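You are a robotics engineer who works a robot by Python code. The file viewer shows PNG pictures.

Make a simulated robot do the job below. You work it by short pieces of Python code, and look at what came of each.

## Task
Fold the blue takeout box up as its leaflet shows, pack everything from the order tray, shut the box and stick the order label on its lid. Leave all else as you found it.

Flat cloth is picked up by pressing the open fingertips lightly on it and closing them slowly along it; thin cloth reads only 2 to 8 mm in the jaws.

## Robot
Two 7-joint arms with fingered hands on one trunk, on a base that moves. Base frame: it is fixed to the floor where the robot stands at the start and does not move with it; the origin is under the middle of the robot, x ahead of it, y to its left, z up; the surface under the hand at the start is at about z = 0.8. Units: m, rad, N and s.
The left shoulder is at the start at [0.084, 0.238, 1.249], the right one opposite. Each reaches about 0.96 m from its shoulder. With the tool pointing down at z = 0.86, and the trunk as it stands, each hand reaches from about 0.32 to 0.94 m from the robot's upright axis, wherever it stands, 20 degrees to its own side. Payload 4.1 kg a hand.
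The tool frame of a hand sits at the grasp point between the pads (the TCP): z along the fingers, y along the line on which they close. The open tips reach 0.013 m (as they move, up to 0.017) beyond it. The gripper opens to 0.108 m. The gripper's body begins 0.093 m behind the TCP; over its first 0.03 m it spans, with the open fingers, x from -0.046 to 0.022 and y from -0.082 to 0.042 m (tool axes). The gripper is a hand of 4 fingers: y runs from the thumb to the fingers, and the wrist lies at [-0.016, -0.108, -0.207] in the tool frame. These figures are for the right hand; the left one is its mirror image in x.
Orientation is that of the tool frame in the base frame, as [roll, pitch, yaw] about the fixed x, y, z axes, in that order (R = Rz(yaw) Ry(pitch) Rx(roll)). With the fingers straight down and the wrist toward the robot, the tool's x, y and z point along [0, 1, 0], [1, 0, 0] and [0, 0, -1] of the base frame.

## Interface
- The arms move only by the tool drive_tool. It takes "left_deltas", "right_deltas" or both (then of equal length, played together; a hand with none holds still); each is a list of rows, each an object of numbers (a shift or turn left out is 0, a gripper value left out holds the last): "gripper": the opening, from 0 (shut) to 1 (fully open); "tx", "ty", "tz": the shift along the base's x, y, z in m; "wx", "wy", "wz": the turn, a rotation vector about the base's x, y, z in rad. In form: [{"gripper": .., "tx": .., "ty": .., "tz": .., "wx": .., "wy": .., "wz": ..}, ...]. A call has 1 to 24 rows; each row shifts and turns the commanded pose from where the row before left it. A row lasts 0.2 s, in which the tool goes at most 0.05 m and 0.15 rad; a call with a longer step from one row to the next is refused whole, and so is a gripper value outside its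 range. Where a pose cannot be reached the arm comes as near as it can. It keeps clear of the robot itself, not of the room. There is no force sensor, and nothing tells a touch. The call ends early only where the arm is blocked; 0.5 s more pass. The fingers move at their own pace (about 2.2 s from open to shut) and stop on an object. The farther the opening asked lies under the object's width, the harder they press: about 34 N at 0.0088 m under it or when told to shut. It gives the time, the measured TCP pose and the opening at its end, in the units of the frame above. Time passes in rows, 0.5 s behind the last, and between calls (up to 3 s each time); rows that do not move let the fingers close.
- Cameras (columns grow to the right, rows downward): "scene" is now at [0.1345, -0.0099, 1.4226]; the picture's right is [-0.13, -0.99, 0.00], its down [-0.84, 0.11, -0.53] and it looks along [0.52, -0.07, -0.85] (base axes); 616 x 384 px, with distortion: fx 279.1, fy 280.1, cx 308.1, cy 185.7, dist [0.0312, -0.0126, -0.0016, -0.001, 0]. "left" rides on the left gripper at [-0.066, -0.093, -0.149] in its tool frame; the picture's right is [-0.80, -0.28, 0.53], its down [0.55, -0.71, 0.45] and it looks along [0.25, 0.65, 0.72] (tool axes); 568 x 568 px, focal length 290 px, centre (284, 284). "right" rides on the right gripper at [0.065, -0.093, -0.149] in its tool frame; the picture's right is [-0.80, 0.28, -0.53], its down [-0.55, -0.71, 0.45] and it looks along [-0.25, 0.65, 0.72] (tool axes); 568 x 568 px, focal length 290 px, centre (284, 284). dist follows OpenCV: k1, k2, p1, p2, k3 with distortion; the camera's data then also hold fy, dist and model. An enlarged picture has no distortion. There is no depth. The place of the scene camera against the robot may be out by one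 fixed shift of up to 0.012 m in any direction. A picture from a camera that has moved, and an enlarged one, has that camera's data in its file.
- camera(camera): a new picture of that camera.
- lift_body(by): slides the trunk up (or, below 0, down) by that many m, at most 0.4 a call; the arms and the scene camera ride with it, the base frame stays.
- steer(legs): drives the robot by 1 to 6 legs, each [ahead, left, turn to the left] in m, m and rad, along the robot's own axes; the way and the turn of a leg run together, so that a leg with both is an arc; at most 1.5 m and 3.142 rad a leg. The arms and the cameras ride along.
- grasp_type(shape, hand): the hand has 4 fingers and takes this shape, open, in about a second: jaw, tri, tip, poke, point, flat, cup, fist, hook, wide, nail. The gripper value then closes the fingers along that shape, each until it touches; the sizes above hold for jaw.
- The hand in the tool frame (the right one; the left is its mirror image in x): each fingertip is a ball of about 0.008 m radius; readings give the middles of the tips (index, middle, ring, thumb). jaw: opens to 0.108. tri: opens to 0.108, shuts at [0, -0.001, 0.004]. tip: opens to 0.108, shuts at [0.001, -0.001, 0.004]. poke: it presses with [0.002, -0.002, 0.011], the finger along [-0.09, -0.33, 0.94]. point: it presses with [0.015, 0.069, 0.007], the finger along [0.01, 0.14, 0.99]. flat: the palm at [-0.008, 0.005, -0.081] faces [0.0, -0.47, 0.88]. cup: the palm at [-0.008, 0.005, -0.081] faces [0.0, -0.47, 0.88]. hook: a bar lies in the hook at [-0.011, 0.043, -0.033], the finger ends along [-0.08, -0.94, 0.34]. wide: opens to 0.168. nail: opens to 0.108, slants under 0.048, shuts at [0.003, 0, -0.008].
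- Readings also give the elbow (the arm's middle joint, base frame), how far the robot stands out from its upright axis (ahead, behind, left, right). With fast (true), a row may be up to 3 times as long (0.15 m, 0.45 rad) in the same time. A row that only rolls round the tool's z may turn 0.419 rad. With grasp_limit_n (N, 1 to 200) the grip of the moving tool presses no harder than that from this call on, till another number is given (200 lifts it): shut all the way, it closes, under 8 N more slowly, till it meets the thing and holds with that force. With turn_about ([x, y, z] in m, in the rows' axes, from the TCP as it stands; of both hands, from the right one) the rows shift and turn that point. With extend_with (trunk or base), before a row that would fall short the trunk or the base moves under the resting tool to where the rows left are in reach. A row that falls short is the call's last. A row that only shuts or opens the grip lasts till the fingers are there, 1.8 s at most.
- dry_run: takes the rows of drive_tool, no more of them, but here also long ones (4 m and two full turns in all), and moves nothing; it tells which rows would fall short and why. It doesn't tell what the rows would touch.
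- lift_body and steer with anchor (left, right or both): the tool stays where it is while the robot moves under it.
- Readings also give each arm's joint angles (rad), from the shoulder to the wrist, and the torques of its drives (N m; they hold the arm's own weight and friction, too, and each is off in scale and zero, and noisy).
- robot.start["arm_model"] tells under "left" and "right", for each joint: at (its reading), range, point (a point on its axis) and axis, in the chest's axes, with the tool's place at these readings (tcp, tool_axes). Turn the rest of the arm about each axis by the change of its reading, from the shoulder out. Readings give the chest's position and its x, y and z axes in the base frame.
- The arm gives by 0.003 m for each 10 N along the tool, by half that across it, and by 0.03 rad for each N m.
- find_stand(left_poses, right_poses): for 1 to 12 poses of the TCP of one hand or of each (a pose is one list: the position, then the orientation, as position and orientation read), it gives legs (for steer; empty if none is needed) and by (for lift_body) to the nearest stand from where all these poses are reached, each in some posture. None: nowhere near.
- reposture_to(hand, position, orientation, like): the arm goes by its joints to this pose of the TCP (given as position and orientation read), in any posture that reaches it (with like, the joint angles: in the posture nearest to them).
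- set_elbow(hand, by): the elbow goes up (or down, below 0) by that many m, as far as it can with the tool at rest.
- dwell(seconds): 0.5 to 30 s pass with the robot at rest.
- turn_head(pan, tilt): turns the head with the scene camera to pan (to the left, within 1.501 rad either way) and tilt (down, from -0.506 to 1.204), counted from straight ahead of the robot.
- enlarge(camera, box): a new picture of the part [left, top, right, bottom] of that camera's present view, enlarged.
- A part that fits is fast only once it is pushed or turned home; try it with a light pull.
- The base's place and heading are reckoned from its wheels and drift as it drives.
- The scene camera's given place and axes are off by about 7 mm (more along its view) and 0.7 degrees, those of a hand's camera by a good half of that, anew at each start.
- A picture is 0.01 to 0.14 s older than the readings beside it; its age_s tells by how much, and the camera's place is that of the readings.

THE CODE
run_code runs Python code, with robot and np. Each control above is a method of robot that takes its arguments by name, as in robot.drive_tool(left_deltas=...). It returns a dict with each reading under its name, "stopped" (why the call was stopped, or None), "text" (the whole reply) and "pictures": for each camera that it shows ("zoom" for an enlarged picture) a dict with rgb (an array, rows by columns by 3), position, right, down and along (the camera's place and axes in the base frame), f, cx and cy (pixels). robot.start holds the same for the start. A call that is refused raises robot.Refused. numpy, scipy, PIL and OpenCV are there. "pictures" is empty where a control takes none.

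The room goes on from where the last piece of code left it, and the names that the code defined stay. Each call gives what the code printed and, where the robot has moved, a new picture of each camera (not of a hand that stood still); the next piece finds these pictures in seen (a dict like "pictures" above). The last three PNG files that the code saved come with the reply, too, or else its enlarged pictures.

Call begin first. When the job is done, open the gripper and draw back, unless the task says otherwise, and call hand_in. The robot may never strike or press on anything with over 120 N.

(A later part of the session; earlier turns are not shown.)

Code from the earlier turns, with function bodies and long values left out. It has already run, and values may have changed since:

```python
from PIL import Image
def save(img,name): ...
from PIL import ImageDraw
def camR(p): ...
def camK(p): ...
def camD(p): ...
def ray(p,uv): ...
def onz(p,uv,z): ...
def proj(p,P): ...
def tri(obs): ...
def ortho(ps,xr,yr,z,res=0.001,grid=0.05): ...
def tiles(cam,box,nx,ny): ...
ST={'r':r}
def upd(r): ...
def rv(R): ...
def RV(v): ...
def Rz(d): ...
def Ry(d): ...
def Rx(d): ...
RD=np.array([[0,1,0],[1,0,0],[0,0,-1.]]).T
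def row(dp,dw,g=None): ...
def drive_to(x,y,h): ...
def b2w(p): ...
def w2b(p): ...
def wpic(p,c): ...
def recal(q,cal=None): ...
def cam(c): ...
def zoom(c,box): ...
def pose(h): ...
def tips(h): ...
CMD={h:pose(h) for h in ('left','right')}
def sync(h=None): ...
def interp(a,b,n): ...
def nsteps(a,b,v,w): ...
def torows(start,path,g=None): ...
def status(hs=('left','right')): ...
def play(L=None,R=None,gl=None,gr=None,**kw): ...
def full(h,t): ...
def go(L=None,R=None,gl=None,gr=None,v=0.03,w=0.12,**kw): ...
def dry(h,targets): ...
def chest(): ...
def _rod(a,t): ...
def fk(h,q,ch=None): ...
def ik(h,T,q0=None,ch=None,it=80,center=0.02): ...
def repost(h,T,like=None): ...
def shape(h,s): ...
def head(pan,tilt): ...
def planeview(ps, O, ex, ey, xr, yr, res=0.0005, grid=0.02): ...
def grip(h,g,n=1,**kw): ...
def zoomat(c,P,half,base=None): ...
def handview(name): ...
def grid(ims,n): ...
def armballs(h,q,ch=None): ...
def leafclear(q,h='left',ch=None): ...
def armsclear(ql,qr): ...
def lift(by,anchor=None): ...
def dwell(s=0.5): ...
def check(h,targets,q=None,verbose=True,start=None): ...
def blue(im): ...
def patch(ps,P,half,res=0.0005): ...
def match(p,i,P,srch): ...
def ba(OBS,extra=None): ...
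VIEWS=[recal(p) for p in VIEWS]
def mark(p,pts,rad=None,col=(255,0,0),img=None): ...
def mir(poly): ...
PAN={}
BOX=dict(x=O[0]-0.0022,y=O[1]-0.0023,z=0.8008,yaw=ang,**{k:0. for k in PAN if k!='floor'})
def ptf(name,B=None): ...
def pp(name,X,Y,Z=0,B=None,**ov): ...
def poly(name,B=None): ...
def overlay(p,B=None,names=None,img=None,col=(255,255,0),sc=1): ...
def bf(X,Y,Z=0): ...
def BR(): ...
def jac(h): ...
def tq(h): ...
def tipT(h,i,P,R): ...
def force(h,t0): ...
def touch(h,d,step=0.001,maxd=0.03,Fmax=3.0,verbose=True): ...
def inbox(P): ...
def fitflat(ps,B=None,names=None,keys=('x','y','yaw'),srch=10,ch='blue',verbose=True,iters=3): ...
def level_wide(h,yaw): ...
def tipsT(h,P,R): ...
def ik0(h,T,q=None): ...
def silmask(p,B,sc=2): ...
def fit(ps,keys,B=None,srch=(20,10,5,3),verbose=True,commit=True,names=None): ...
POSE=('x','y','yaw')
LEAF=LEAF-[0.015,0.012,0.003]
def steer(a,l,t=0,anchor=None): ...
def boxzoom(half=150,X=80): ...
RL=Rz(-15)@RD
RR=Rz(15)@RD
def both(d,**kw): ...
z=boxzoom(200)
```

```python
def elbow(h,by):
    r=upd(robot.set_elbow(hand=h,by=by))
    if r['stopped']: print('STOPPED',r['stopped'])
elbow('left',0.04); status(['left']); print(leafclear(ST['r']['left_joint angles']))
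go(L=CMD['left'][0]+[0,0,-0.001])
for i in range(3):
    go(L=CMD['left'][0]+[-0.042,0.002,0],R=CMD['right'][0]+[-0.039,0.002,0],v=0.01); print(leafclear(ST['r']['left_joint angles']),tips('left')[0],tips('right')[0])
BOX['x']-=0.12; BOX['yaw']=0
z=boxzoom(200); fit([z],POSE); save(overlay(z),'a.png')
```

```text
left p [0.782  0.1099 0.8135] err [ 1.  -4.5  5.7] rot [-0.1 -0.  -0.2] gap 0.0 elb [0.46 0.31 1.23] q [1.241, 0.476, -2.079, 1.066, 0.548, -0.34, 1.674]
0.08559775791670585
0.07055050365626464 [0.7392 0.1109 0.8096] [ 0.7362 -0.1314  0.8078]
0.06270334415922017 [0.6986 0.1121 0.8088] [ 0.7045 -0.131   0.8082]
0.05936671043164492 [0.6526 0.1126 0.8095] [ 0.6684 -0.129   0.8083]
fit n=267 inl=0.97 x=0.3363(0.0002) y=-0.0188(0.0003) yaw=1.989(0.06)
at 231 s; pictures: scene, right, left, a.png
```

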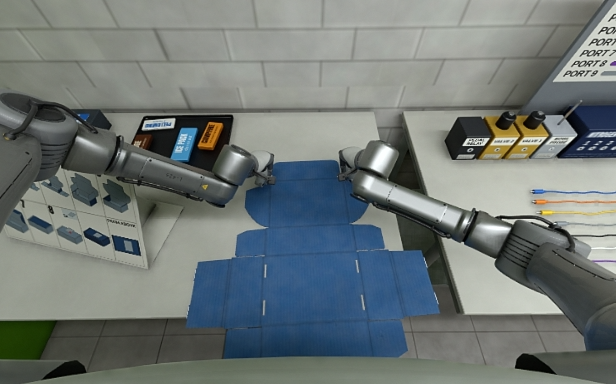

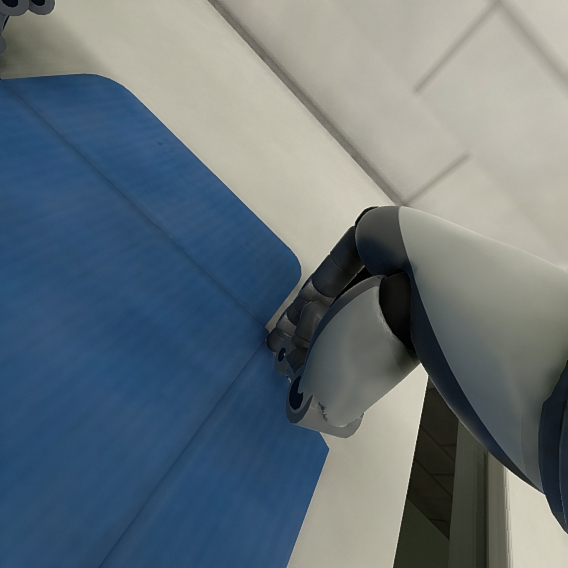

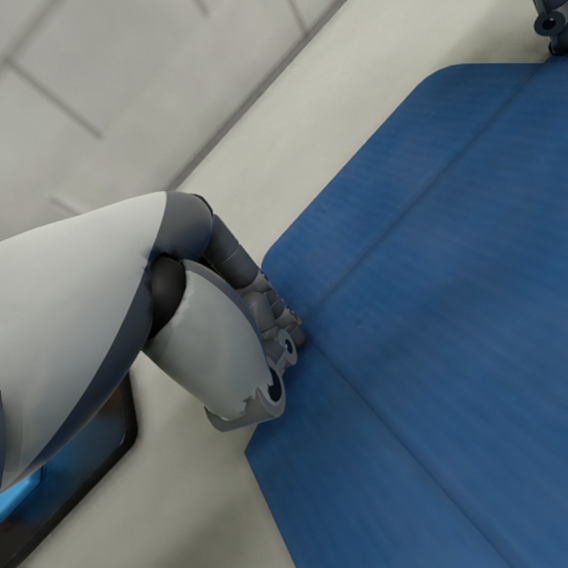

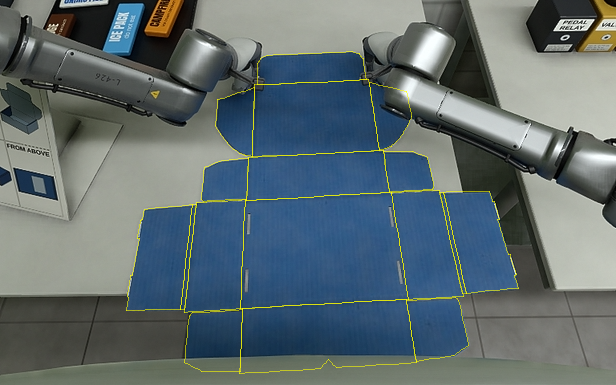

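```python
both([0.01,0,0.03],v=0.01); both([-0.05,0,0.14])
print(leafclear(ST['r']['left_joint angles']))
steer(-0.26,0); head(0,0.85); dwell()
z=boxzoom(150); fit([z],POSE+('F',))
shape('left','jaw'); grip('left',0.5); shape('right','nail'); grip('right',0.32,2)
RL=BR()@Rz(-90)@RD
go(L=(bf(0,65,150),RL),R=(bf(-150,-150,150),Rz(20)@RD)); go(L=bf(0,65,19),v=0.025); tl0=tq('left')
print(touch('left',[0,0,-1],Fmax=12,verbose=False),force('left',tl0),tips('left')[:,2]); status(); print(leafclear(ST['r']['left_joint angles']))
print(ST['r']['right_fingertips'])
RN=BR()@Rz(10)@Ry(-30)@RD
print(dry('right',[tipT('right',3,bf(-190,-45,60),RN),tipT('right',3,bf(-190,-45,-13),RN),tipT('right',3,bf(-155,-45,-13),RN)]))
```

```text
0.1680972231062215
base [-0.2504 -0.0028] -0.006
fit n=278 inl=0.96 x=0.3354(0.0003) y=-0.01964(0.0003) yaw=1.673(0.06) F=-0.5094(0.7)
True [  1.9671  -0.3493 -13.2355] [0.8134 0.8126 0.8169 0.8136]
left p [0.3312 0.0443 0.8168] err [-2.3 -1.  10. ] rot [-0.3 -0.1 -0. ] gap 0.0534 elb [0.2  0.34 1.27] q [1.3, 0.569, -2.218, 1.36, 0.239, 0.262, 0.993]
right p [ 0.1873 -0.1769  0.9549] err [-2.5 -2.9  4.1] rot [-0.1 -0.2 -0. ] gap 0.0345 elb [-0.07 -0.52  1.1 ] q [0.278, 0.897, -0.976, 2.442, 0.173, -1.339, 0.977]
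0.22008059647600747
[[0.0011, 0.0256, -0.0078], [-0.0096, -0.0047, -0.0506], [-0.0268, -0.007, -0.0605], [-0.0007, -0.0259, -0.0091]]
every row is in reach
right fingertips at the last pose, as now bent (base frame): [[0.15, -0.538, 0.814], [0.11, -0.565, 0.837], [0.111, -0.585, 0.844], [0.109, -0.557, 0.79]]
at 257 s; pictures: scene, right, left, 464_zoom.png
```

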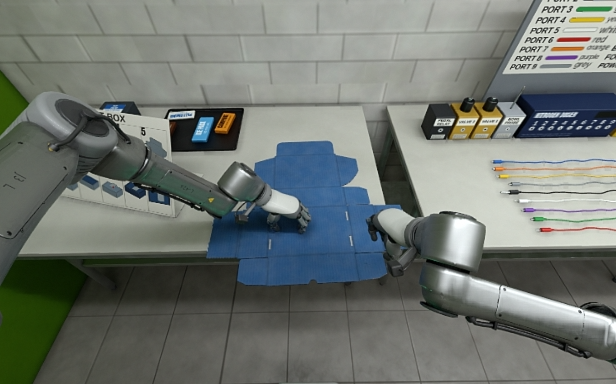

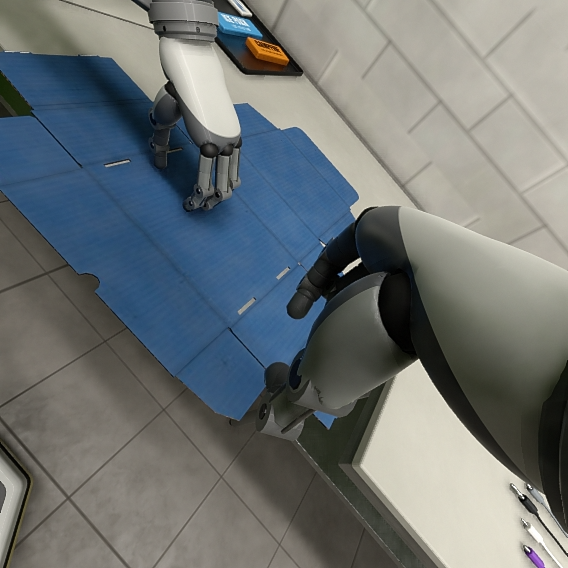

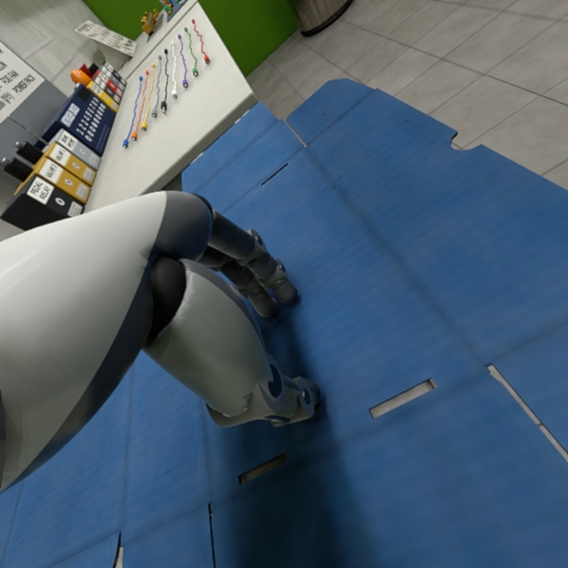

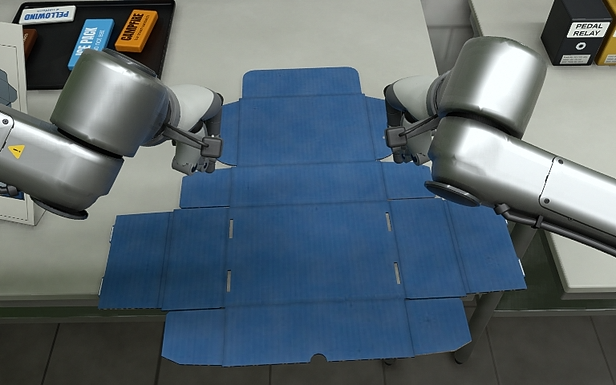

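```python
sync('right')
def RF(a): return BR()@Rz(10)@Ry(-30+min(a,80)*25/80)@RD
def thumbF(a,r=69,Y=-45,off=10): return tipT('right',3,pp('F',-84.5-r,Y,-off,F=a),RF(a))
go(R=tipT('right',3,bf(-195,-45,60),RF(0))); go(R=tipT('right',3,bf(-195,-45,-13),RF(0)),v=0.02); go(R=thumbF(0,off=13),v=0.012); status(['right'])
t0=tq('right')
play(R=[thumbF(a) for a in range(0,46,5)]); print(force('right',t0),tips('right')[3]-thumbF(45)[0]-thumbF(45)[1]@ST['r']['right_fingertips'][3])
BOX['F']=45; z=boxzoom(130); l=cam('left'); fit([z,l],POSE+('F','eFL','eFR')); save(np.hstack([overlay(z),overlay(l)[:385]]),'a.png')
```

```text
right p [ 0.2103 -0.0602  0.7931] err [0.8 2.7 0.2] rot [ 0.1 -0.1  0.4] gap 0.0344 elb [-0.17 -0.38  0.99] q [-0.016, 0.433, -1.04, 1.646, -1.098, -0.752, 1.599]
[3.072  1.71   7.1349] [-0.0005  0.0027 -0.0005]
fit n=367 inl=0.95 x=0.3361(0.0001) y=-0.01984(0.0002) yaw=1.817(0.05) F=41.11(0.2) eFL=0.5324(0.6) eFR=0.7903(0.5)
at 264 s; pictures: scene, right, a.png
```

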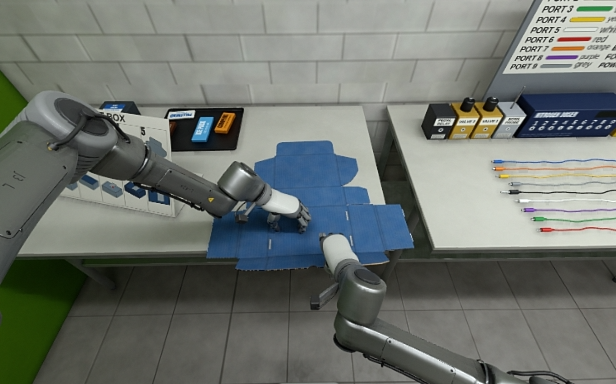

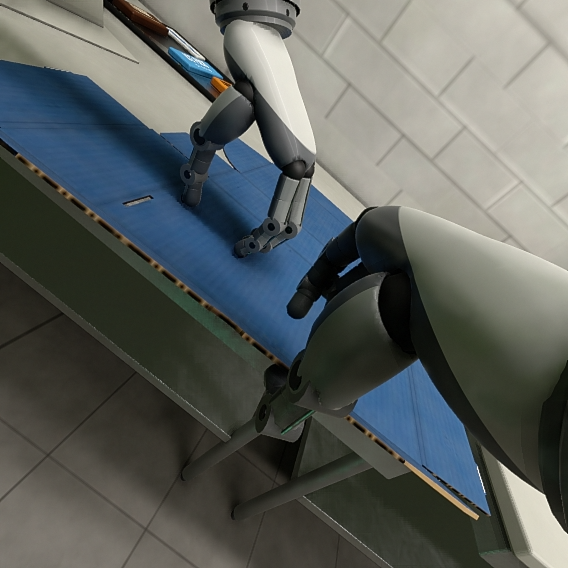

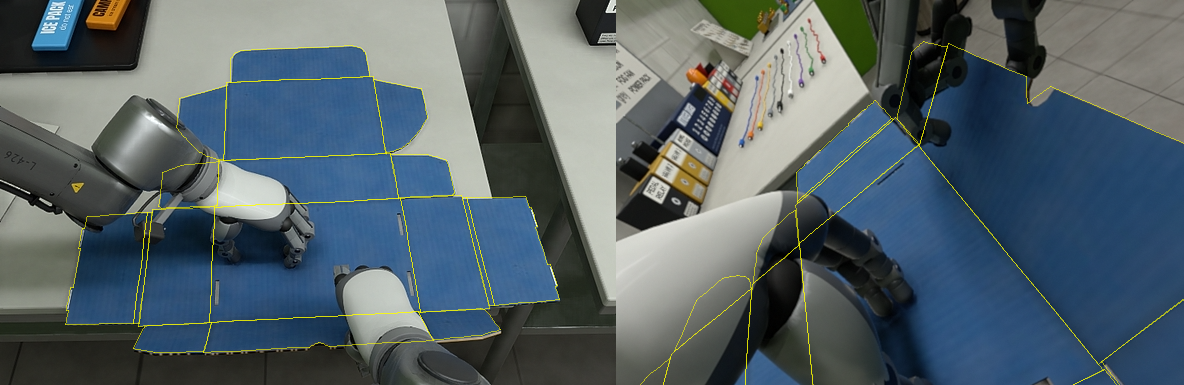

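```python
LOG=[]
def upd(r):
    if 'left_position' in r: ST['r']=r; LOG.append({k:v for k,v in r.items() if k not in('pictures','text')})
    return r
play(R=[thumbF(a) for a in range(50,96,5)]); t1=tq('right')
BOX['F']=91; z=boxzoom(130); l=cam('left'); fit([z,l],POSE+('F','eFL','eFR'))
for a in (90,85,80,75,70,65,60):
    play(R=[thumbF(a)]); l=cam('left'); fit([l],('F',),names=['F'],srch=(40,20,8,3)); print(a,np.round(tq('right')-t1,2))
dwell(5); z=boxzoom(130); l=cam('left'); fit([z,l],POSE+('F',))
save(np.hstack([overlay(z),overlay(l)[:385]]),'a.png')
```

```text
fit n=385 inl=0.97 x=0.3376(0.0002) y=-0.0198(0.0003) yaw=2.73(0.04) F=92.17(0.1) eFL=-0.837(0.5) eFR=-0.03015(0.4)
fit n=32 inl=0.97 F=91.05(0.07)
90 [-0.72 -0.13  0.28 -0.28  0.26 -0.21 -0.08]
fit n=31 inl=0.97 F=85.13(0.08)
85 [-2.54  0.37 -0.57 -0.68  0.46 -0.41  0.01]
fit n=33 inl=0.97 F=78.54(0.08)
80 [-2.8   0.28 -1.   -0.45  0.43 -0.27 -0.02]
fit n=32 inl=0.97 F=74.96(0.08)
75 [-3.13 -0.21 -0.99 -0.29  0.48 -0.11  0.07]
fit n=31 inl=0.97 F=69.41(0.09)
70 [-3.54 -0.5  -0.98  0.09  0.67 -0.33 -0.01]
fit n=28 inl=1.00 F=64.13(0.1)
65 [-4.72 -0.19 -1.55 -0.27  0.76 -0.1   0.03]
fit n=28 inl=0.96 F=61.05(0.1)
60 [-4.88  0.17 -2.47  0.38  0.73 -0.38 -0.06]
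fit n=340 inl=0.87 x=0.3387(0.0002) y=-0.01975(0.0003) yaw=2.766(0.05) F=59.47(0.2)
at 277 s; pictures: scene, right, a.png
```

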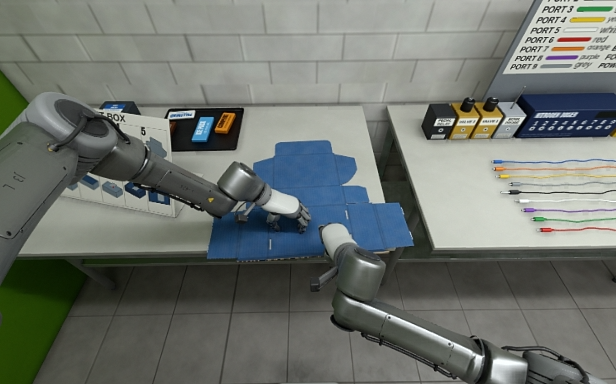

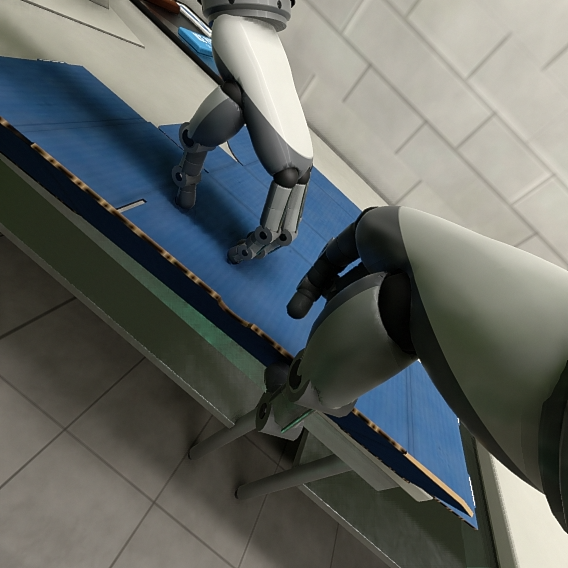

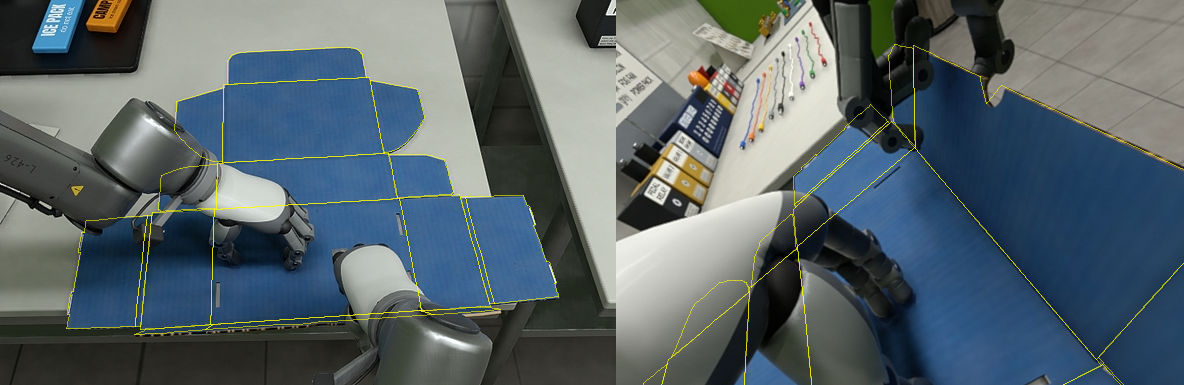

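```python
for a in (55,50,45,40,30,20):
    play(R=[thumbF(a)]); l=cam('left'); fit([l],('F',),names=['F'],srch=(40,20,8,3)); print(a,np.round(tq('right')-t1,2))
    if BOX['F']>a+8: break
for k in range(2):
    dwell(10); l=cam('left'); fit([l],('F',),names=['F'],srch=(20,8,3))
save(overlay(l)[:300],'a.png')
```

```text
fit n=27 inl=0.93 F=58.13(0.1)
55 [-4.79 -0.42 -2.14 -0.08  0.83 -0.22  0.05]
fit n=21 inl=0.95 F=59.63(0.2)
50 [-5.64 -0.45 -1.96 -0.2   0.91 -0.31  0.07]
fit n=21 inl=0.95 F=59.64(0.2)
fit n=20 inl=0.95 F=59.93(0.1)
at 298 s; pictures: scene, right, a.png
```

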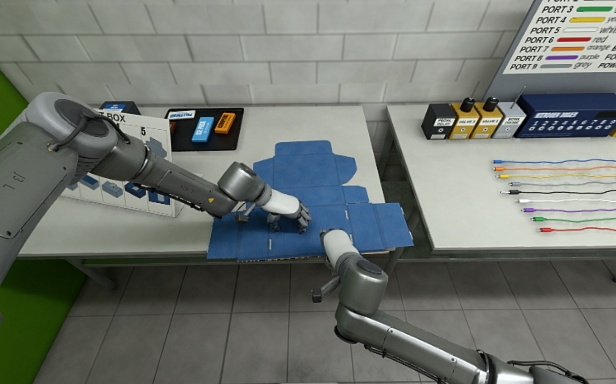

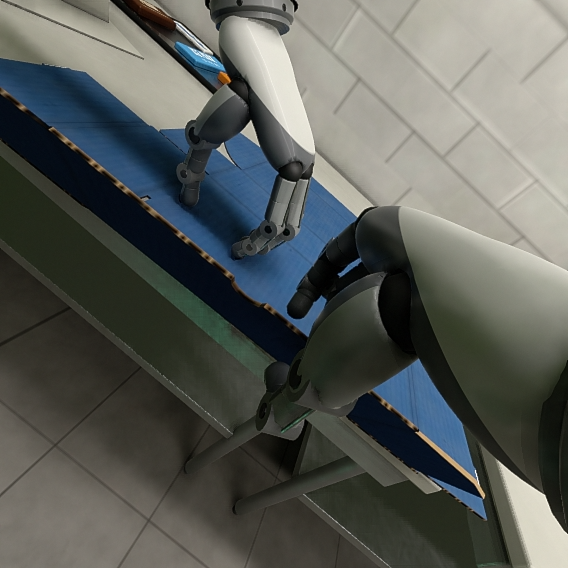

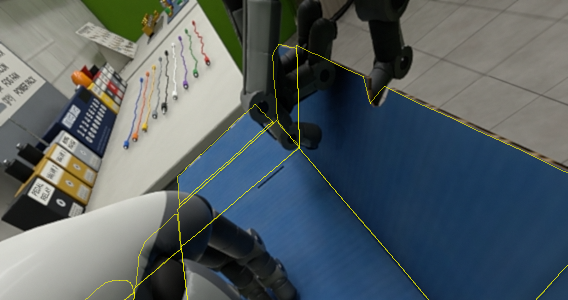

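```python
go(L=CMD['left'][0]+[0,0,-0.002])
play(R=[thumbF(a,Y=-40) for a in range(55,125,5)]+[thumbF(124,Y=-40)])
BOX['F']=122; z=boxzoom(130); l=cam('left'); fit([z,l],POSE+('F',)); im1=np.hstack([overlay(z),overlay(l)[:385]])
play(R=[thumbF(a,Y=-40) for a in range(120,74,-5)])
BOX['F']=88; z=boxzoom(130); l=cam('left'); fit([z,l],POSE+('F',)); im2=np.hstack([overlay(z),overlay(l)[:385]])
save(np.vstack([im1,im2]),'a.png')
```

```text
fit n=438 inl=0.91 x=0.3384(8e-05) y=-0.01965(0.0002) yaw=2.864(0.04) F=123.7(0.6)
fit n=361 inl=0.98 x=0.338(0.0002) y=-0.01976(0.0003) yaw=2.877(0.05) F=84.71(0.1)
at 304 s; pictures: scene, right, a.png
```

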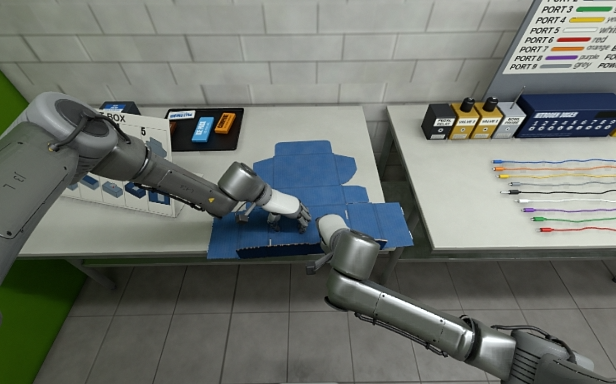

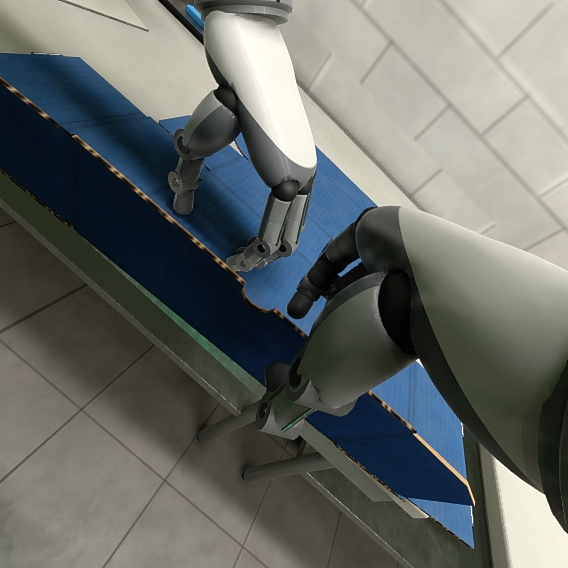

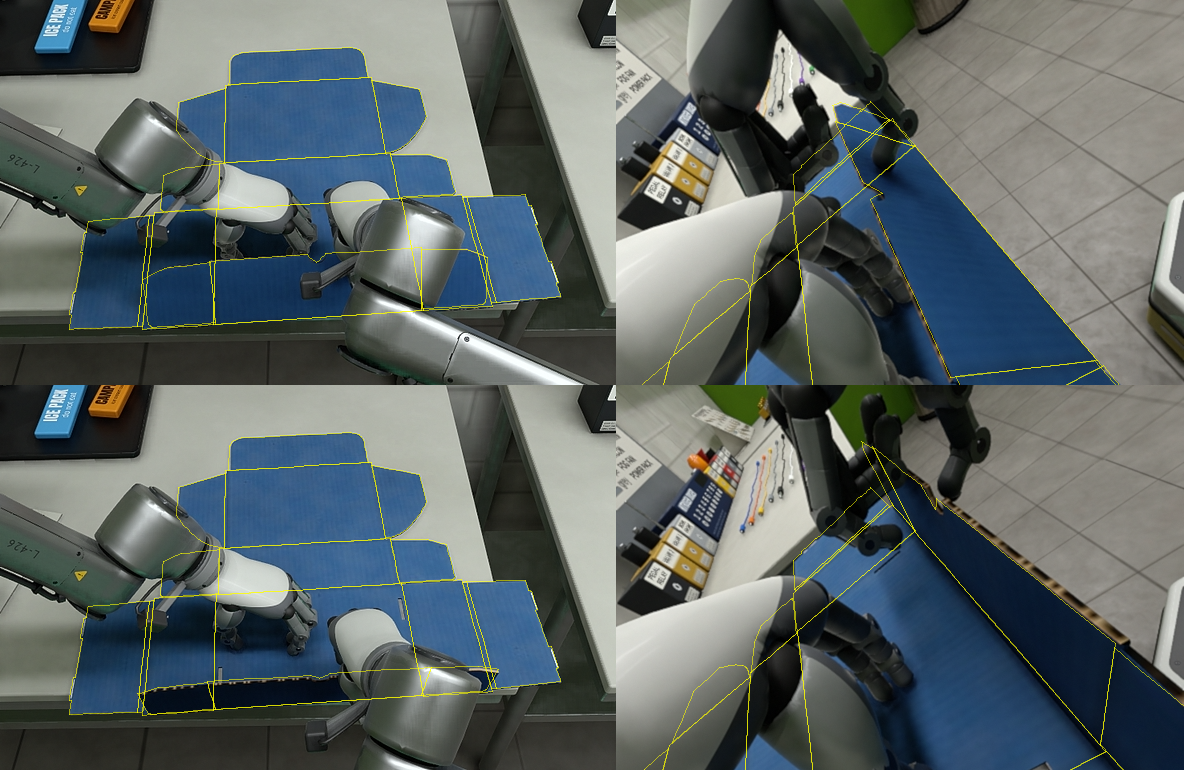

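```python
play(R=[thumbF(a,Y=-40) for a in list(range(80,131,5))+[131]])
BOX['F']=130; l=cam('left'); fit([l],('F',),names=['F','eFL'])
play(R=[thumbF(a,Y=-40) for a in range(125,74,-5)])
go(R=CMD['right'][0]+[0.005,0,0.06])
go(R=(bf(-150,-200,150),Rz(30)@RD))
BOX['F']=89; z=boxzoom(130); l=cam('left'); rr=cam('right'); fit([z,l,rr],POSE+('F','eFL','eFR')); save(np.hstack([overlay(z),overlay(rr)[:385]]),'a.png')
```

```text
fit n=44 inl=1.00 F=127.5(0.9)
fit n=715 inl=0.92 x=0.3376(0.0001) y=-0.02035(0.0003) yaw=2.936(0.04) F=89.07(0.1) eFL=-0.5755(0.5) eFR=-0.1403(0.7)
at 313 s; pictures: scene, right, a.png
```

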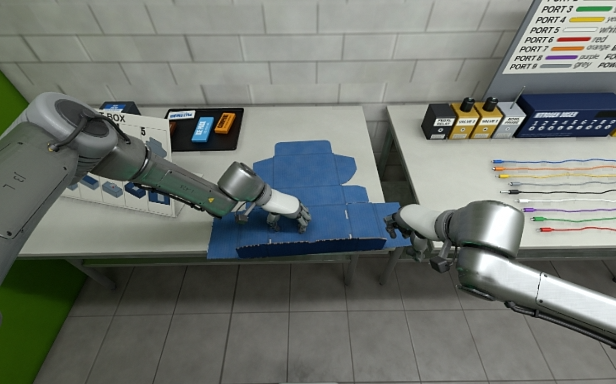

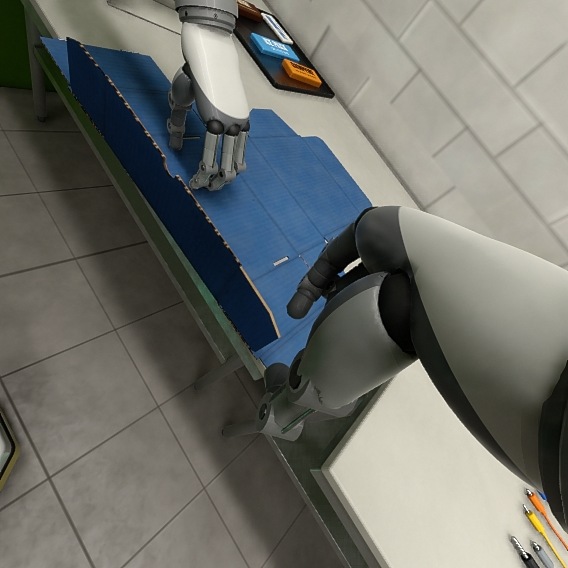

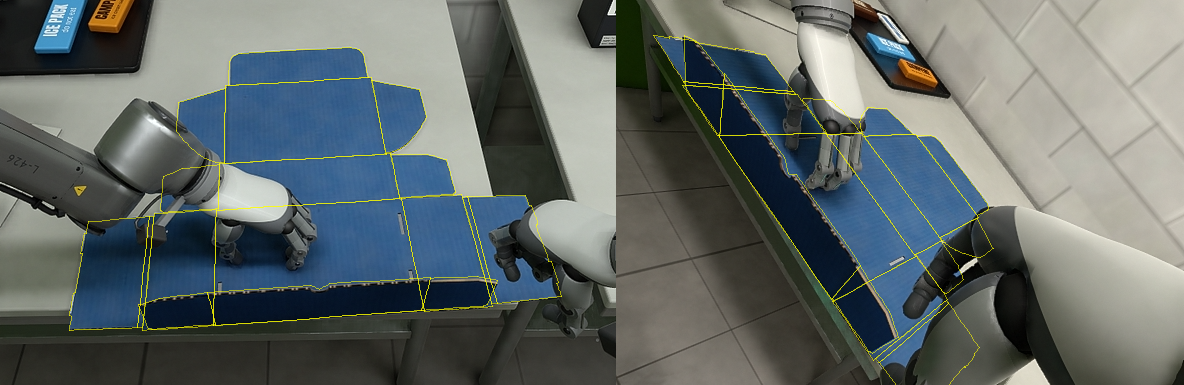

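```python
# (y,z) in mm of PIP, DIP for index; PIP, DIP for middle/ring; thumb j1, j2 ; right hand
CURL=((34,-33),(3,-35))
HS={'jaw1':(((44,-38),(52,-11)),((62,-44),(63,-14)),((-49,-55),(-58,-20))),
    'jaw.5':(((43,-37),(39,-10)),((54,-39),(44,-11)),((-48,-55),(-46,-20))),
    'jaw0':(((18,-37),(9,-10)),((32,-33),(16,-12)),((-33,-52),(-15,-20))),
    'tip1':(((45,-37),(52,-11)),CURL,((-48,-55),(-53,-19))),
    'tip0':(((14,-37),(5,-11)),CURL,((-34,-52),(-20,-18))),
    'nail':(((50,-40),(39,-15)),CURL,((-47,-55),(-51,-19))),
    'poke':(((18,-36),(9,-10)),CURL,((-52,-55),(-23,-28))),
    'point':(((47,-39),(58,-13)),CURL,((-22,-54),(9,-31))),
    'flat':(((67,-52),(88,-36)),((68,-50),(90,-29)),((2,-65),(30,-41))),
    'hook':(((67,-52),(63,-26)),((67,-48),(58,-22)),((2,-65),(26,-36))),
    'wide':(((72,-57),(85,-33)),((78,-62),(88,-34)),((-50,-55),(-68,-25)))}
TIPS={'jaw1':[[9,61,4],[-10,62,4],[-28,62,0],[-7,-61,2]],'jaw.5':[[8.2,34.2,4.4],[-9.9,33.1,3.9],[-27.3,35.2,0],[-3,-35,2.3]],'jaw0':[[9,8,4],[-10,8,4],[-28,8,0],[1,-9,3]],
 'tip1':[[.7,57.3,4],[-9.8,-6,-49],[-26.6,-8.5,-58],[-7,-58,3]],'tip0':[[2.9,7,3.9],[-8.5,-4.3,-53],[-26.6,-8,-62],[1.2,-8,2.6]],
 'nail':[[1.1,25.6,-7.8],[-9.6,-4.7,-50.6],[-26.8,-7,-60.5],[-.7,-25.9,-9.1]],'poke':[[2.5,0,3.2],[-9.8,-2.9,-49],[-27.3,-7.5,-56.7],[7.1,-1.5,-43]],
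 'point':[[13.6,66.1,1.6],[-10.8,-7.8,-55],[-26.8,-11.6,-62],[10.9,36,-28.6]],'flat':[[12.7,102.7,-25],[-12.5,106.1,-13.9],[-34.8,96.7,-18.2],[13.8,52.9,-29.1]],
 'hook':[[8.6,52,-14.5],[-10.9,44.7,-8.1],[-30.3,39.2,-14.4],[12,44.2,-21.1]],'wide':[[8.2,92,-18.9],[-10.3,92.8,-18.8],[-27.7,92.6,-23.5],[-9.7,-90,-16]]}
def hmodel(h,s,tp=None):
    tp=np.array(TIPS[s],float) if tp is None else np.array(tp)*1000*[1 if h=='right' else -1,1,1]
    C=[];Rr=[];N=[]
    def seg(a,b,r0,r1,n,nm):
        for t in np.linspace(0,1,n): C.append(np.array(a,float)*(1-t)+np.array(b,float)*t); Rr.append(r0*(1-t)+r1*t); N.append(nm)
    for i,nm in enumerate(('idx','mid','ring','thumb')):
        C.append(tp[i]); Rr.append(8); N.append(nm+'tip')
    for i,(x,nm) in enumerate(((8,'idx'),(-11,'mid'),(-30,'ring'))):
        p,d=HS[s][0 if i==0 else 1]; xp=x+(tp[i][0]-x)*0.55; xd=x+(tp[i][0]-x)*0.85
        seg((x,32,-88),(xp,)+p,11,9.5,5,nm+'1'); seg((xp,)+p,(xd,)+d,9.5,8.5,3,nm+'2')
    j1,j2=HS[s][2]; xt=tp[3][0]
    seg((4,-30,-103),(xt*0.5+2,)+j1,17,11,5,'th1'); seg((xt*0.5+2,)+j1,(xt,)+j2,11,9.5,4,'th2')
    for x in (3,-27):
        seg((x,20,-96),(x*0.5-7,-45,-128),16,25,4,'palm')
    seg((-16,-66,-143),(-16,-108,-207),36,48,3,'wrist')
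    seg((65,-96,-152),(70,-104,-162),20,20,2,'cam'); seg((65,-104,-162),(15,-90,-160),12,12,3,'camarm')
    C=np.array(C)/1000*[1 if h=='right' else -1,1,1]
    return C,np.array(Rr)/1000,N
def hpts(M,T): return M[0]@T[1].T+T[0]
def pdist(name,P,B=None):
    R,t=ptf(name,B); L=(P-t)@R*1000; Q=np.array(PAN[name][3],float); A=Q; Bq=np.roll(Q,-1,0); E=Bq-A
    D=L[:,None,:2]-A[None]; tt=np.clip((D*E).sum(2)/(E*E).sum(1),0,1); d=np.linalg.norm(D-tt[...,None]*E,axis=2).min(1)
    y=L[:,1:2]; cond=((A[:,1]>y)!=(Bq[:,1]>y)); xi=A[:,0]+(y-A[:,1])*E[:,0]/np.where(E[:,1]==0,1e-9,E[:,1])
    ins=(cond&(L[:,0:1]<xi)).sum(1)%2==1; d[ins]=0
    return np.sqrt(d**2+(L[:,2]+0.8)**2)/1000-0.0008
EDGE=dict(front=0.269,right=-0.263,nb=-0.3635)
def tdist(P):
    def boxd(lo,hi): 
        d=np.maximum(np.maximum(np.array(lo)-P,P-np.array(hi)),0); return np.linalg.norm(d,axis=1)
    return np.minimum(boxd([EDGE['front'],EDGE['right'],0.72],[1.0,1.2,0.8]),boxd([EDGE['front'],-2,0.72],[1.0,EDGE['nb'],0.8]))
def clear(M,T,B=None,skip=(),q=None,h=None,top=3):
    P=hpts(M,T); r=M[1]; N=list(M[2])
    if q is not None:
        ab=armballs(h,q)[4:13]; P=np.vstack([P,[c for c,_ in ab]]); r=np.r_[r,[x for _,x in ab]]; N+=['arm']*len(ab)
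    out={}
    for n in list(PAN)+['table']:
        d=(tdist(P) if n=='table' else pdist(n,P,B))-r
        for i in np.argsort(d)[:6]:
            if (N[i],n) in skip or N[i] in skip: continue
            out[n]=(round(d[i]*1000),N[i]); break
    return sorted([(v[0],v[1],k) for k,v in out.items()])[:top]
def hh(ML,TL,MR,TR):
    a=hpts(ML,TL); b=hpts(MR,TR); D=np.linalg.norm(a[:,None]-b[None],axis=2)-ML[1][:,None]-MR[1][None]; i,j=np.unravel_index(D.argmin(),D.shape)
    return round(D.min()*1000),ML[2][i],MR[2][j]
def drawhand(p,M,T,img=None,col=(255,0,0)):
    im=p['rgb'] if img is None else img
    I=Image.fromarray(im); D=ImageDraw.Draw(I,'RGBA'); P=hpts(M,T); uv=proj(p,P)
    for (u,v),X,r in zip(uv,P,M[1]):
        rr=r*p['f']/max(np.dot(X-p['position'],p['along']),0.02)
        if u>-5000: D.ellipse([u-rr,v-rr,u+rr,v+rr],outline=col+(140,))
    return np.array(I)
z=zoomat('scene',bf(0,-60,120),130); rr=cam('right')
MLh=hmodel('left','jaw.5',ST['r']['left_fingertips']); MRh=hmodel('right','nail',ST['r']['right_fingertips'])
save(np.hstack([drawhand(z,MRh,pose('right'),drawhand(z,MLh,pose('left'))),drawhand(rr,MLh,pose('left'))[:385]]),'a.png')
print(clear(MLh,pose('left')),hh(MLh,pose('left'),MRh,pose('right')))
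```

```text
[(3, 'idxtip', 'floor'), (3, 'idxtip', 'table'), (21, 'thumbtip', 'SL')] (221, 'idx1', 'idx1')
at 313 s; pictures: a.png
```

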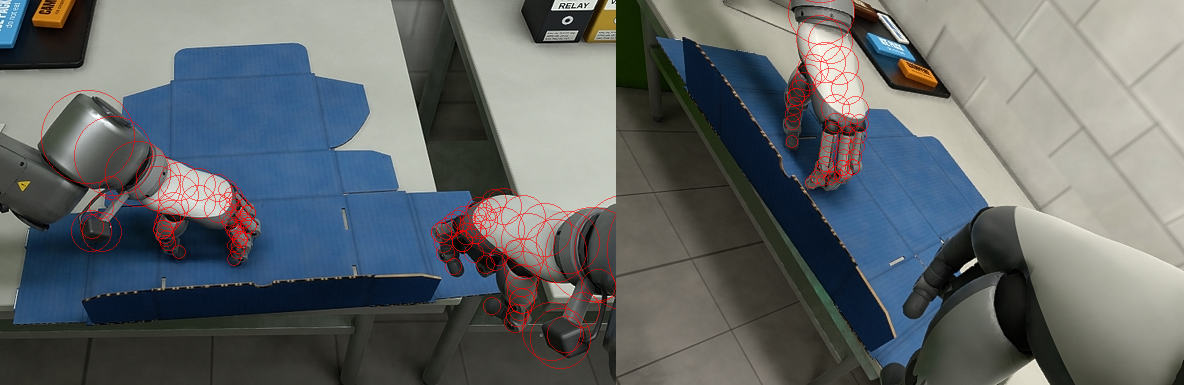

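```python
go(L=CMD['left'][0]+[0.03,0.03,0.12]); sync('left')
shape('right','jaw'); grip('right',0.35)
RG=BR()@RD
go(R=(bf(-85.5,-30,130),RG)); sync('right'); go(R=(bf(-85.5,-30,130),RG))
go(R=bf(-85.5,-30,40),v=0.02); status(['right'])
grip('right',0.0,3,grasp_limit_n=12); print(ST['r']['right_finger_gap'],ST['r']['right_fingertips']); print(inbox(tips('right')))
z=boxzoom(130); l=cam('left'); fit([z,l],POSE+('F',)); save(np.hstack([overlay(z),zoomat('left',bf(-85,-30,50),70,l)['rgb'][:385]]),'a.png')
```

```text
right p [ 0.2525 -0.0552  0.8403] err [-1.3 -0.5 -0.5] rot [0.  0.2 0.1] gap 0.038 elb [-0.04 -0.36  1.01] q [0.319, 0.393, -1.065, 1.894, -0.124, -1.4, 1.159]
0.0002 [[0.0098, 0.0036, 0.0053], [-0.01, 0.0043, 0.0037], [-0.0277, 0.0024, 0.001], [0.0009, -0.011, 0.0028]]
[[-83.4736 -20.2452  33.9005]
 [-82.7305 -40.0453  35.4789]
 [-84.5887 -57.7517  38.1661]
 [-98.0495 -29.1764  36.4294]]
fit n=453 inl=0.94 x=0.3337(0.0001) y=-0.02027(0.0002) yaw=2.715(0.04) F=87.67(0.1)
at 325 s; pictures: scene, right, left, a.png
```

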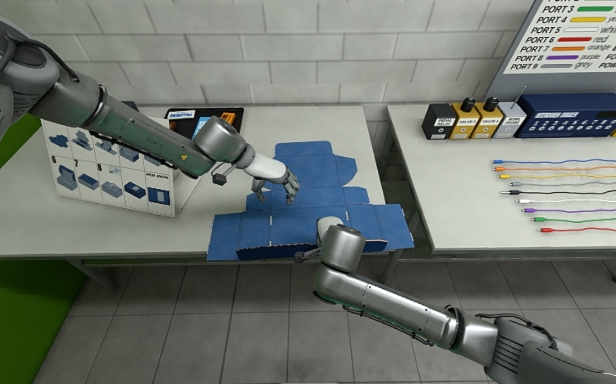

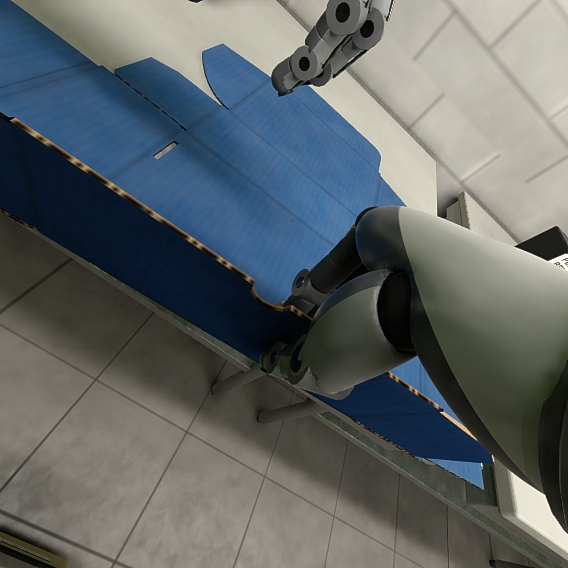

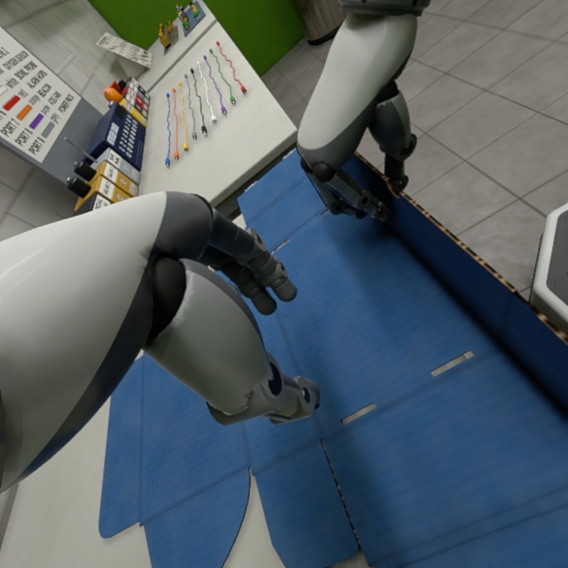

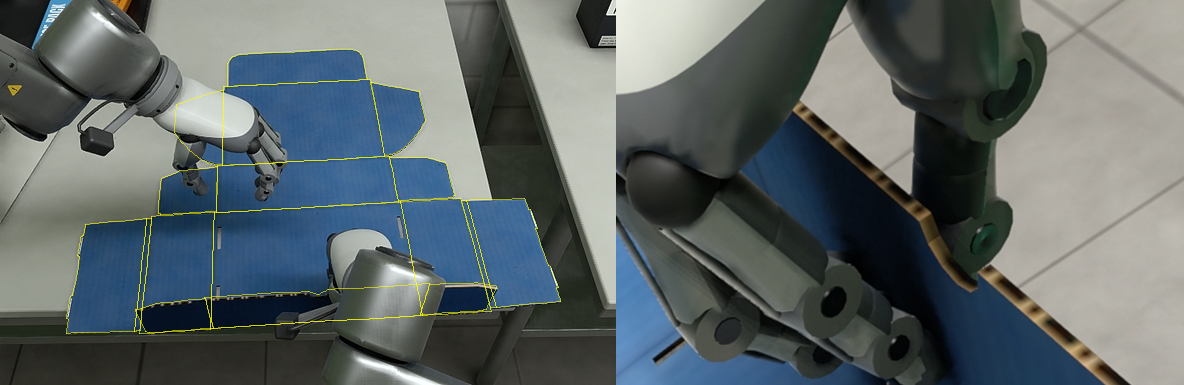

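```python
def carry(h,x,y,yaw,dz=0,v=0.01,w=0.04):
    R0=BR(); c0=bf(0,0); dR=Rz(yaw-BOX['yaw']); c1=np.array([x,y,c0[2]+dz]); T0=CMD[h]
    n=max(1,int(np.ceil(max(np.linalg.norm(c1-c0)/v,abs(np.radians(yaw-BOX['yaw']))/w))))
    P=[]
    for i in range(1,n+1):
        t=i/n; Rt=Rz((yaw-BOX['yaw'])*t); P.append((c0+(c1-c0)*t+Rt@(T0[0]-c0),Rt@T0[1]))
    play(**{h[0].upper():P}); BOX.update(x=x,y=y,yaw=yaw)
carry('right',0.324,-0.02,0)
grip('right',0.35,2); go(R=CMD['right'][0]+[0,0,0.08]); go(R=(bf(-170,-120,130),Rz(10)@RD))
shape('right','point')
z=boxzoom(130); l=cam('left'); rr=cam('right'); fit([z,l,rr],POSE+('F',)); save(overlay(z),'a.png')
print(onz(cam('scene'),[(100,257),(200,258)],0.8))
# state with the floor tilted about the back crease
def tiltB(a,B=None):
    B=dict(B or BOX); c=pp('floor',84.5,0,0,B); Rn=Rz(B['yaw'])@Ry(a); o=c-Rn@np.array([0.0845,0,0])
    B.update(x=o[0],y=o[1],z=o[2],pitch=a,B=a); return B
MP=hmodel('right','point',ST['r']['right_fingertips']); MJ=hmodel('left','jaw.5',ST['r']['left_fingertips'])
TL=(bf(135,50,15),BR()@Rz(-90)@RD)
q=ST['r']['right_joint angles']
def Tb(a,r=160,off=10): return tipT('right',0,pp('floor',84.5-r,-30,-off,tiltB(a)),BR()@Rz(15)@Ry(-55+a*0.7)@RD)
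for a in (0,5,10,20,30,40,50,60,65):
    T=Tb(a,160-min(a,10)); q,ep,er,P=ik0('right',T,q)
    print(a,np.round(q,2),round(ep,3),np.round(P[3],2),clear(MP,T,tiltB(a),q=q,h='right',skip=[('idxtip','floor')]),clear(MJ,TL,tiltB(a),skip=['idxtip','midtip','thumbtip','ringtip'],top=5)[2:],hh(MJ,TL,MP,T))
```

```text
fit n=843 inl=0.95 x=0.3236(0.0001) y=-0.02011(0.0002) yaw=0.04334(0.03) F=87.87(0.1)
[[0.2612 0.5719 0.8   ]
 [0.2504 0.292  0.8   ]]
0 [ 0.07  0.38 -1.05  1.06 -2.07 -0.96  2.65] 0.0 [-0.14 -0.36  0.98] [(5, 'idxtip', 'F'), (6, 'idx2', 'floor'), (13, 'idxtip', 'table')] [(18, 'ring2', 'lid'), (35, 'th2', 'eBL'), (40, 'idx2', 'floor')] (192, 'idxtip', 'idxtip')
5 [ 0.04  0.42 -1.01  1.2  -2.   -0.85  2.54] 0.0 [-0.15 -0.37  0.99] [(5, 'idx2', 'floor'), (6, 'idx2', 'F'), (9, 'idxtip', 'table')] [(18, 'ring2', 'lid'), (35, 'th2', 'eBL'), (40, 'idx2', 'floor')] (186, 'idx2', 'idxtip')
10 [ 0.01  0.44 -0.97  1.31 -1.91 -0.74  2.42] 0.0 [-0.16 -0.38  0.99] [(6, 'idx2', 'F'), (6, 'idx2', 'floor'), (12, 'idxtip', 'table')] [(18, 'ring2', 'lid'), (35, 'th2', 'eBL'), (40, 'idx2', 'floor')] (180, 'idx2', 'idxtip')
20 [-0.09  0.43 -0.85  1.52 -1.68 -0.53  2.07] 0.0 [-0.2  -0.38  0.99] [(6, 'idx2', 'floor'), (7, 'idx2', 'F'), (35, 'idxtip', 'table')] [(18, 'ring2', 'lid'), (35, 'th2', 'eBL'), (40, 'idx2', 'floor')] (173, 'idx1', 'idxtip')
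30 [-0.17  0.35 -0.77  1.7  -1.16 -0.46  1.43] 0.0 [-0.23 -0.35  0.98] [(7, 'idx2', 'floor'), (8, 'idx2', 'F'), (38, 'ring1', 'eFR')] [(18, 'ring2', 'lid'), (35, 'th2', 'eBL'), (40, 'idx2', 'floor')] (164, 'idx1', 'idxtip')
40 [-0.06  0.43 -0.89  1.88 -0.72 -0.73  1.11] 0.0 [-0.19 -0.38  0.99] [(8, 'idx2', 'floor'), (9, 'idx2', 'F'), (39, 'ring1', 'eFR')] [(18, 'ring2', 'lid'), (35, 'th2', 'eBL'), (40, 'idx2', 'floor')] (151, 'idx1', 'idxtip')
50 [ 0.07  0.47 -0.94  2.01 -0.44 -0.98  0.97] 0.0 [-0.14 -0.39  1.  ] [(8, 'idx2', 'floor'), (10, 'idx2', 'F'), (40, 'ring1', 'eFR')] [(17, 'idx2', 'table'), (18, 'ring2', 'lid'), (22, 'cam', 'F')] (135, 'idx1', 'idxtip')
60 [ 0.2   0.48 -0.93  2.08 -0.21 -1.18  0.89] 0.0 [-0.09 -0.39  1.01] [(9, 'idx2', 'floor'), (11, 'idx2', 'F'), (41, 'ring1', 'eFR')] [(17, 'idx2', 'B'), (17, 'idx2', 'table'), (18, 'ring2', 'lid')] (118, 'idx1', 'idxtip')
65 [ 0.26  0.47 -0.91  2.09 -0.1  -1.27  0.87] 0.0 [-0.06 -0.39  1.01] [(9, 'idx2', 'floor'), (11, 'idx2', 'F'), (42, 'ring1', 'eFR')] [(17, 'idx2', 'B'), (17, 'idx2', 'table'), (18, 'ring2', 'lid')] (109, 'idx1', 'idxtip')
at 331 s; pictures: scene, right, a.png
```

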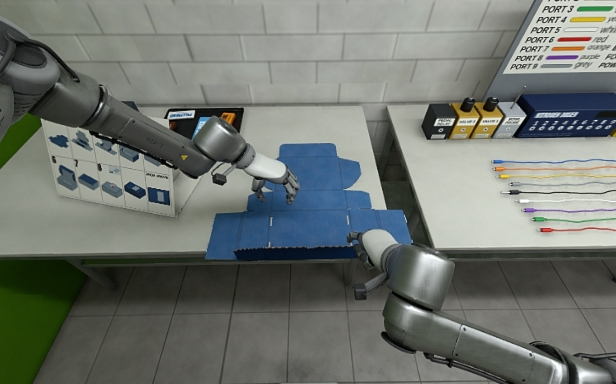

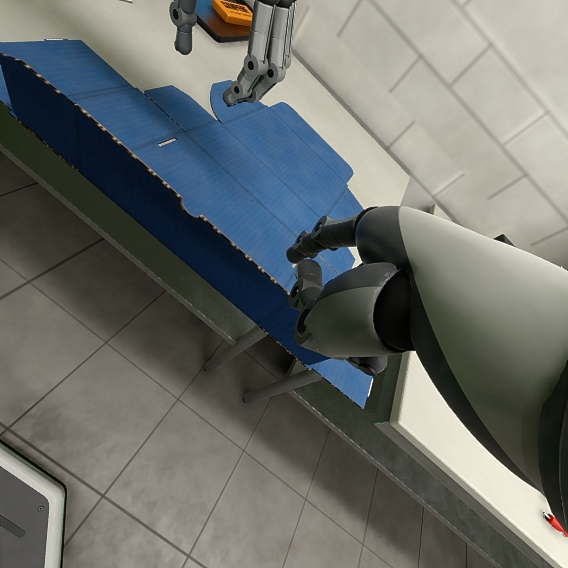

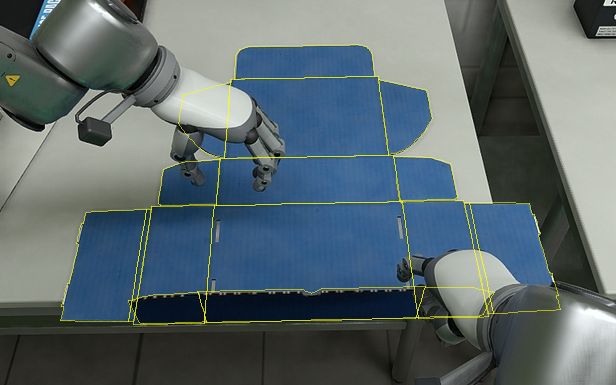

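```python
def edges(z=None):
    z=z or zoomat('scene',bf(0,-100,0),150)
    im=ortho(z,(0.2,0.62),(-0.45,0.2),0.7995,res=0.0008,grid=0.02); return im
save(edges(),'a.png')
def noflat(c): return [x for x in c if x[2] not in ('B','lid','table','eBL','eBR','dL','dR','tuck')][:2]
for yaw,X,Y in ((-90,135,50),(-110,130,50),(-120,128,45)):
    TL=(bf(X,Y,15),BR()@Rz(yaw)@RD); ql,ep,er,P=ik0('left',TL); print(yaw,np.round(ql,2),ep.round(3),leafclear(ql).round(3))
    for a in (50,60,65,70): print('  ',a,noflat(clear(MJ,TL,tiltB(a),q=ql,h='left',top=20)))
for yaw in (15,30,45):
    q=ST['r']['right_joint angles']
    for a in (0,20,40,60):
        T=tipT('right',0,pp('floor',84.5-160+min(a,10),-30,-10,tiltB(a)),BR()@Rz(yaw)@Ry(-50+a*0.6)@RD); q,ep,er,P=ik0('right',T,q); print(yaw,a,np.round(q,2),clear(MP,T,tiltB(a),q=q,h='right',skip=[('idxtip','floor')]))
```

```text
-90 [ 1.14  0.15 -2.54  0.22  0.4   0.99  1.22] 0.003 0.19
   50 [(12, 'cam', 'eFL'), (22, 'cam', 'F')]
   60 [(-11, 'cam', 'eFL'), (10, 'cam', 'F')]
   65 [(-17, 'cam', 'eFL'), (6, 'cam', 'F')]
   70 [(-19, 'cam', 'eFL'), (3, 'cam', 'F')]
-110 [ 1.12  0.1  -2.54  0.06  0.37  1.26  1.03] 0.04 0.201
   50 [(20, 'idxtip', 'floor'), (47, 'cam', 'eFL')]
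   60 [(16, 'cam', 'eFL'), (20, 'idxtip', 'floor')]
   65 [(2, 'cam', 'eFL'), (20, 'idxtip', 'floor')]
   70 [(-9, 'cam', 'eFL'), (20, 'idxtip', 'floor')]
-120 [ 1.13  0.1  -2.54  0.06  0.22  1.33  0.95] 0.043 0.209
   50 [(14, 'idxtip', 'floor'), (50, 'arm', 'eFL')]
   60 [(14, 'idxtip', 'floor'), (35, 'cam', 'eFL')]
   65 [(14, 'idxtip', 'floor'), (19, 'cam', 'eFL')]
   70 [(4, 'cam', 'eFL'), (13, 'idxtip', 'floor')]
15 0 [ 0.04  0.41 -1.02  1.17 -1.99 -0.84  2.54] [(5, 'idx2', 'floor'), (5, 'idxtip', 'F'), (13, 'idxtip', 'table')]
15 20 [-0.13  0.4  -0.8   1.56 -1.55 -0.47  1.9 ] [(5, 'idx2', 'floor'), (6, 'idx2', 'F'), (35, 'idxtip', 'table')]
15 40 [-0.04  0.44 -0.91  1.9  -0.69 -0.77  1.1 ] [(7, 'idx2', 'floor'), (9, 'idx2', 'F'), (39, 'ring1', 'eFR')]
15 60 [ 0.19  0.48 -0.93  2.07 -0.23 -1.16  0.91] [(9, 'idx2', 'floor'), (11, 'idx2', 'F'), (41, 'ring1', 'eFR')]
30 0 [-0.25 -0.16 -0.02  1.15 -0.97  0.76  0.6 ] [(4, 'idx2', 'floor'), (5, 'idx2', 'F'), (13, 'idxtip', 'table')]
30 20 [-0.29  0.1  -0.31  1.53 -1.33  0.29  1.26] [(2, 'ring1', 'F'), (3, 'ring1', 'floor'), (20, 'ring1', 'eFR')]
30 40 [-0.23  0.06 -0.09  1.84 -2.39  0.7   2.33] [(3, 'ring2', 'floor'), (4, 'ring1', 'F'), (23, 'ring1', 'eFR')]
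30 60 [-0.03 -0.03  0.02  1.97 -2.7   1.18  2.56] [(4, 'ring2', 'floor'), (5, 'ring1', 'F'), (28, 'ring1', 'eFR')]
45 0 [-0.12  0.15 -0.36  1.09 -0.69  0.75  0.63] [(-3, 'ring1', 'F'), (-2, 'ring1', 'floor'), (5, 'ring1', 'eFR')]
45 20 [-0.1   0.41 -0.58  1.48 -0.9   0.31  1.12] [(-9, 'ring1', 'F'), (-9, 'ring1', 'floor'), (3, 'ring1', 'eFR')]
45 40 [ 0.39  0.88 -1.24  1.76 -0.83 -0.24  1.66] [(-11, 'ring1', 'F'), (-8, 'ring1', 'floor'), (12, 'ring1', 'eFR')]
45 60 [ 0.92  0.99 -1.72  1.92 -0.3  -0.45  1.58] [(-10, 'ring1', 'floor'), (-8, 'ring1', 'F'), (16, 'ring2', 'eFR')]
at 331 s; pictures: a.png
```

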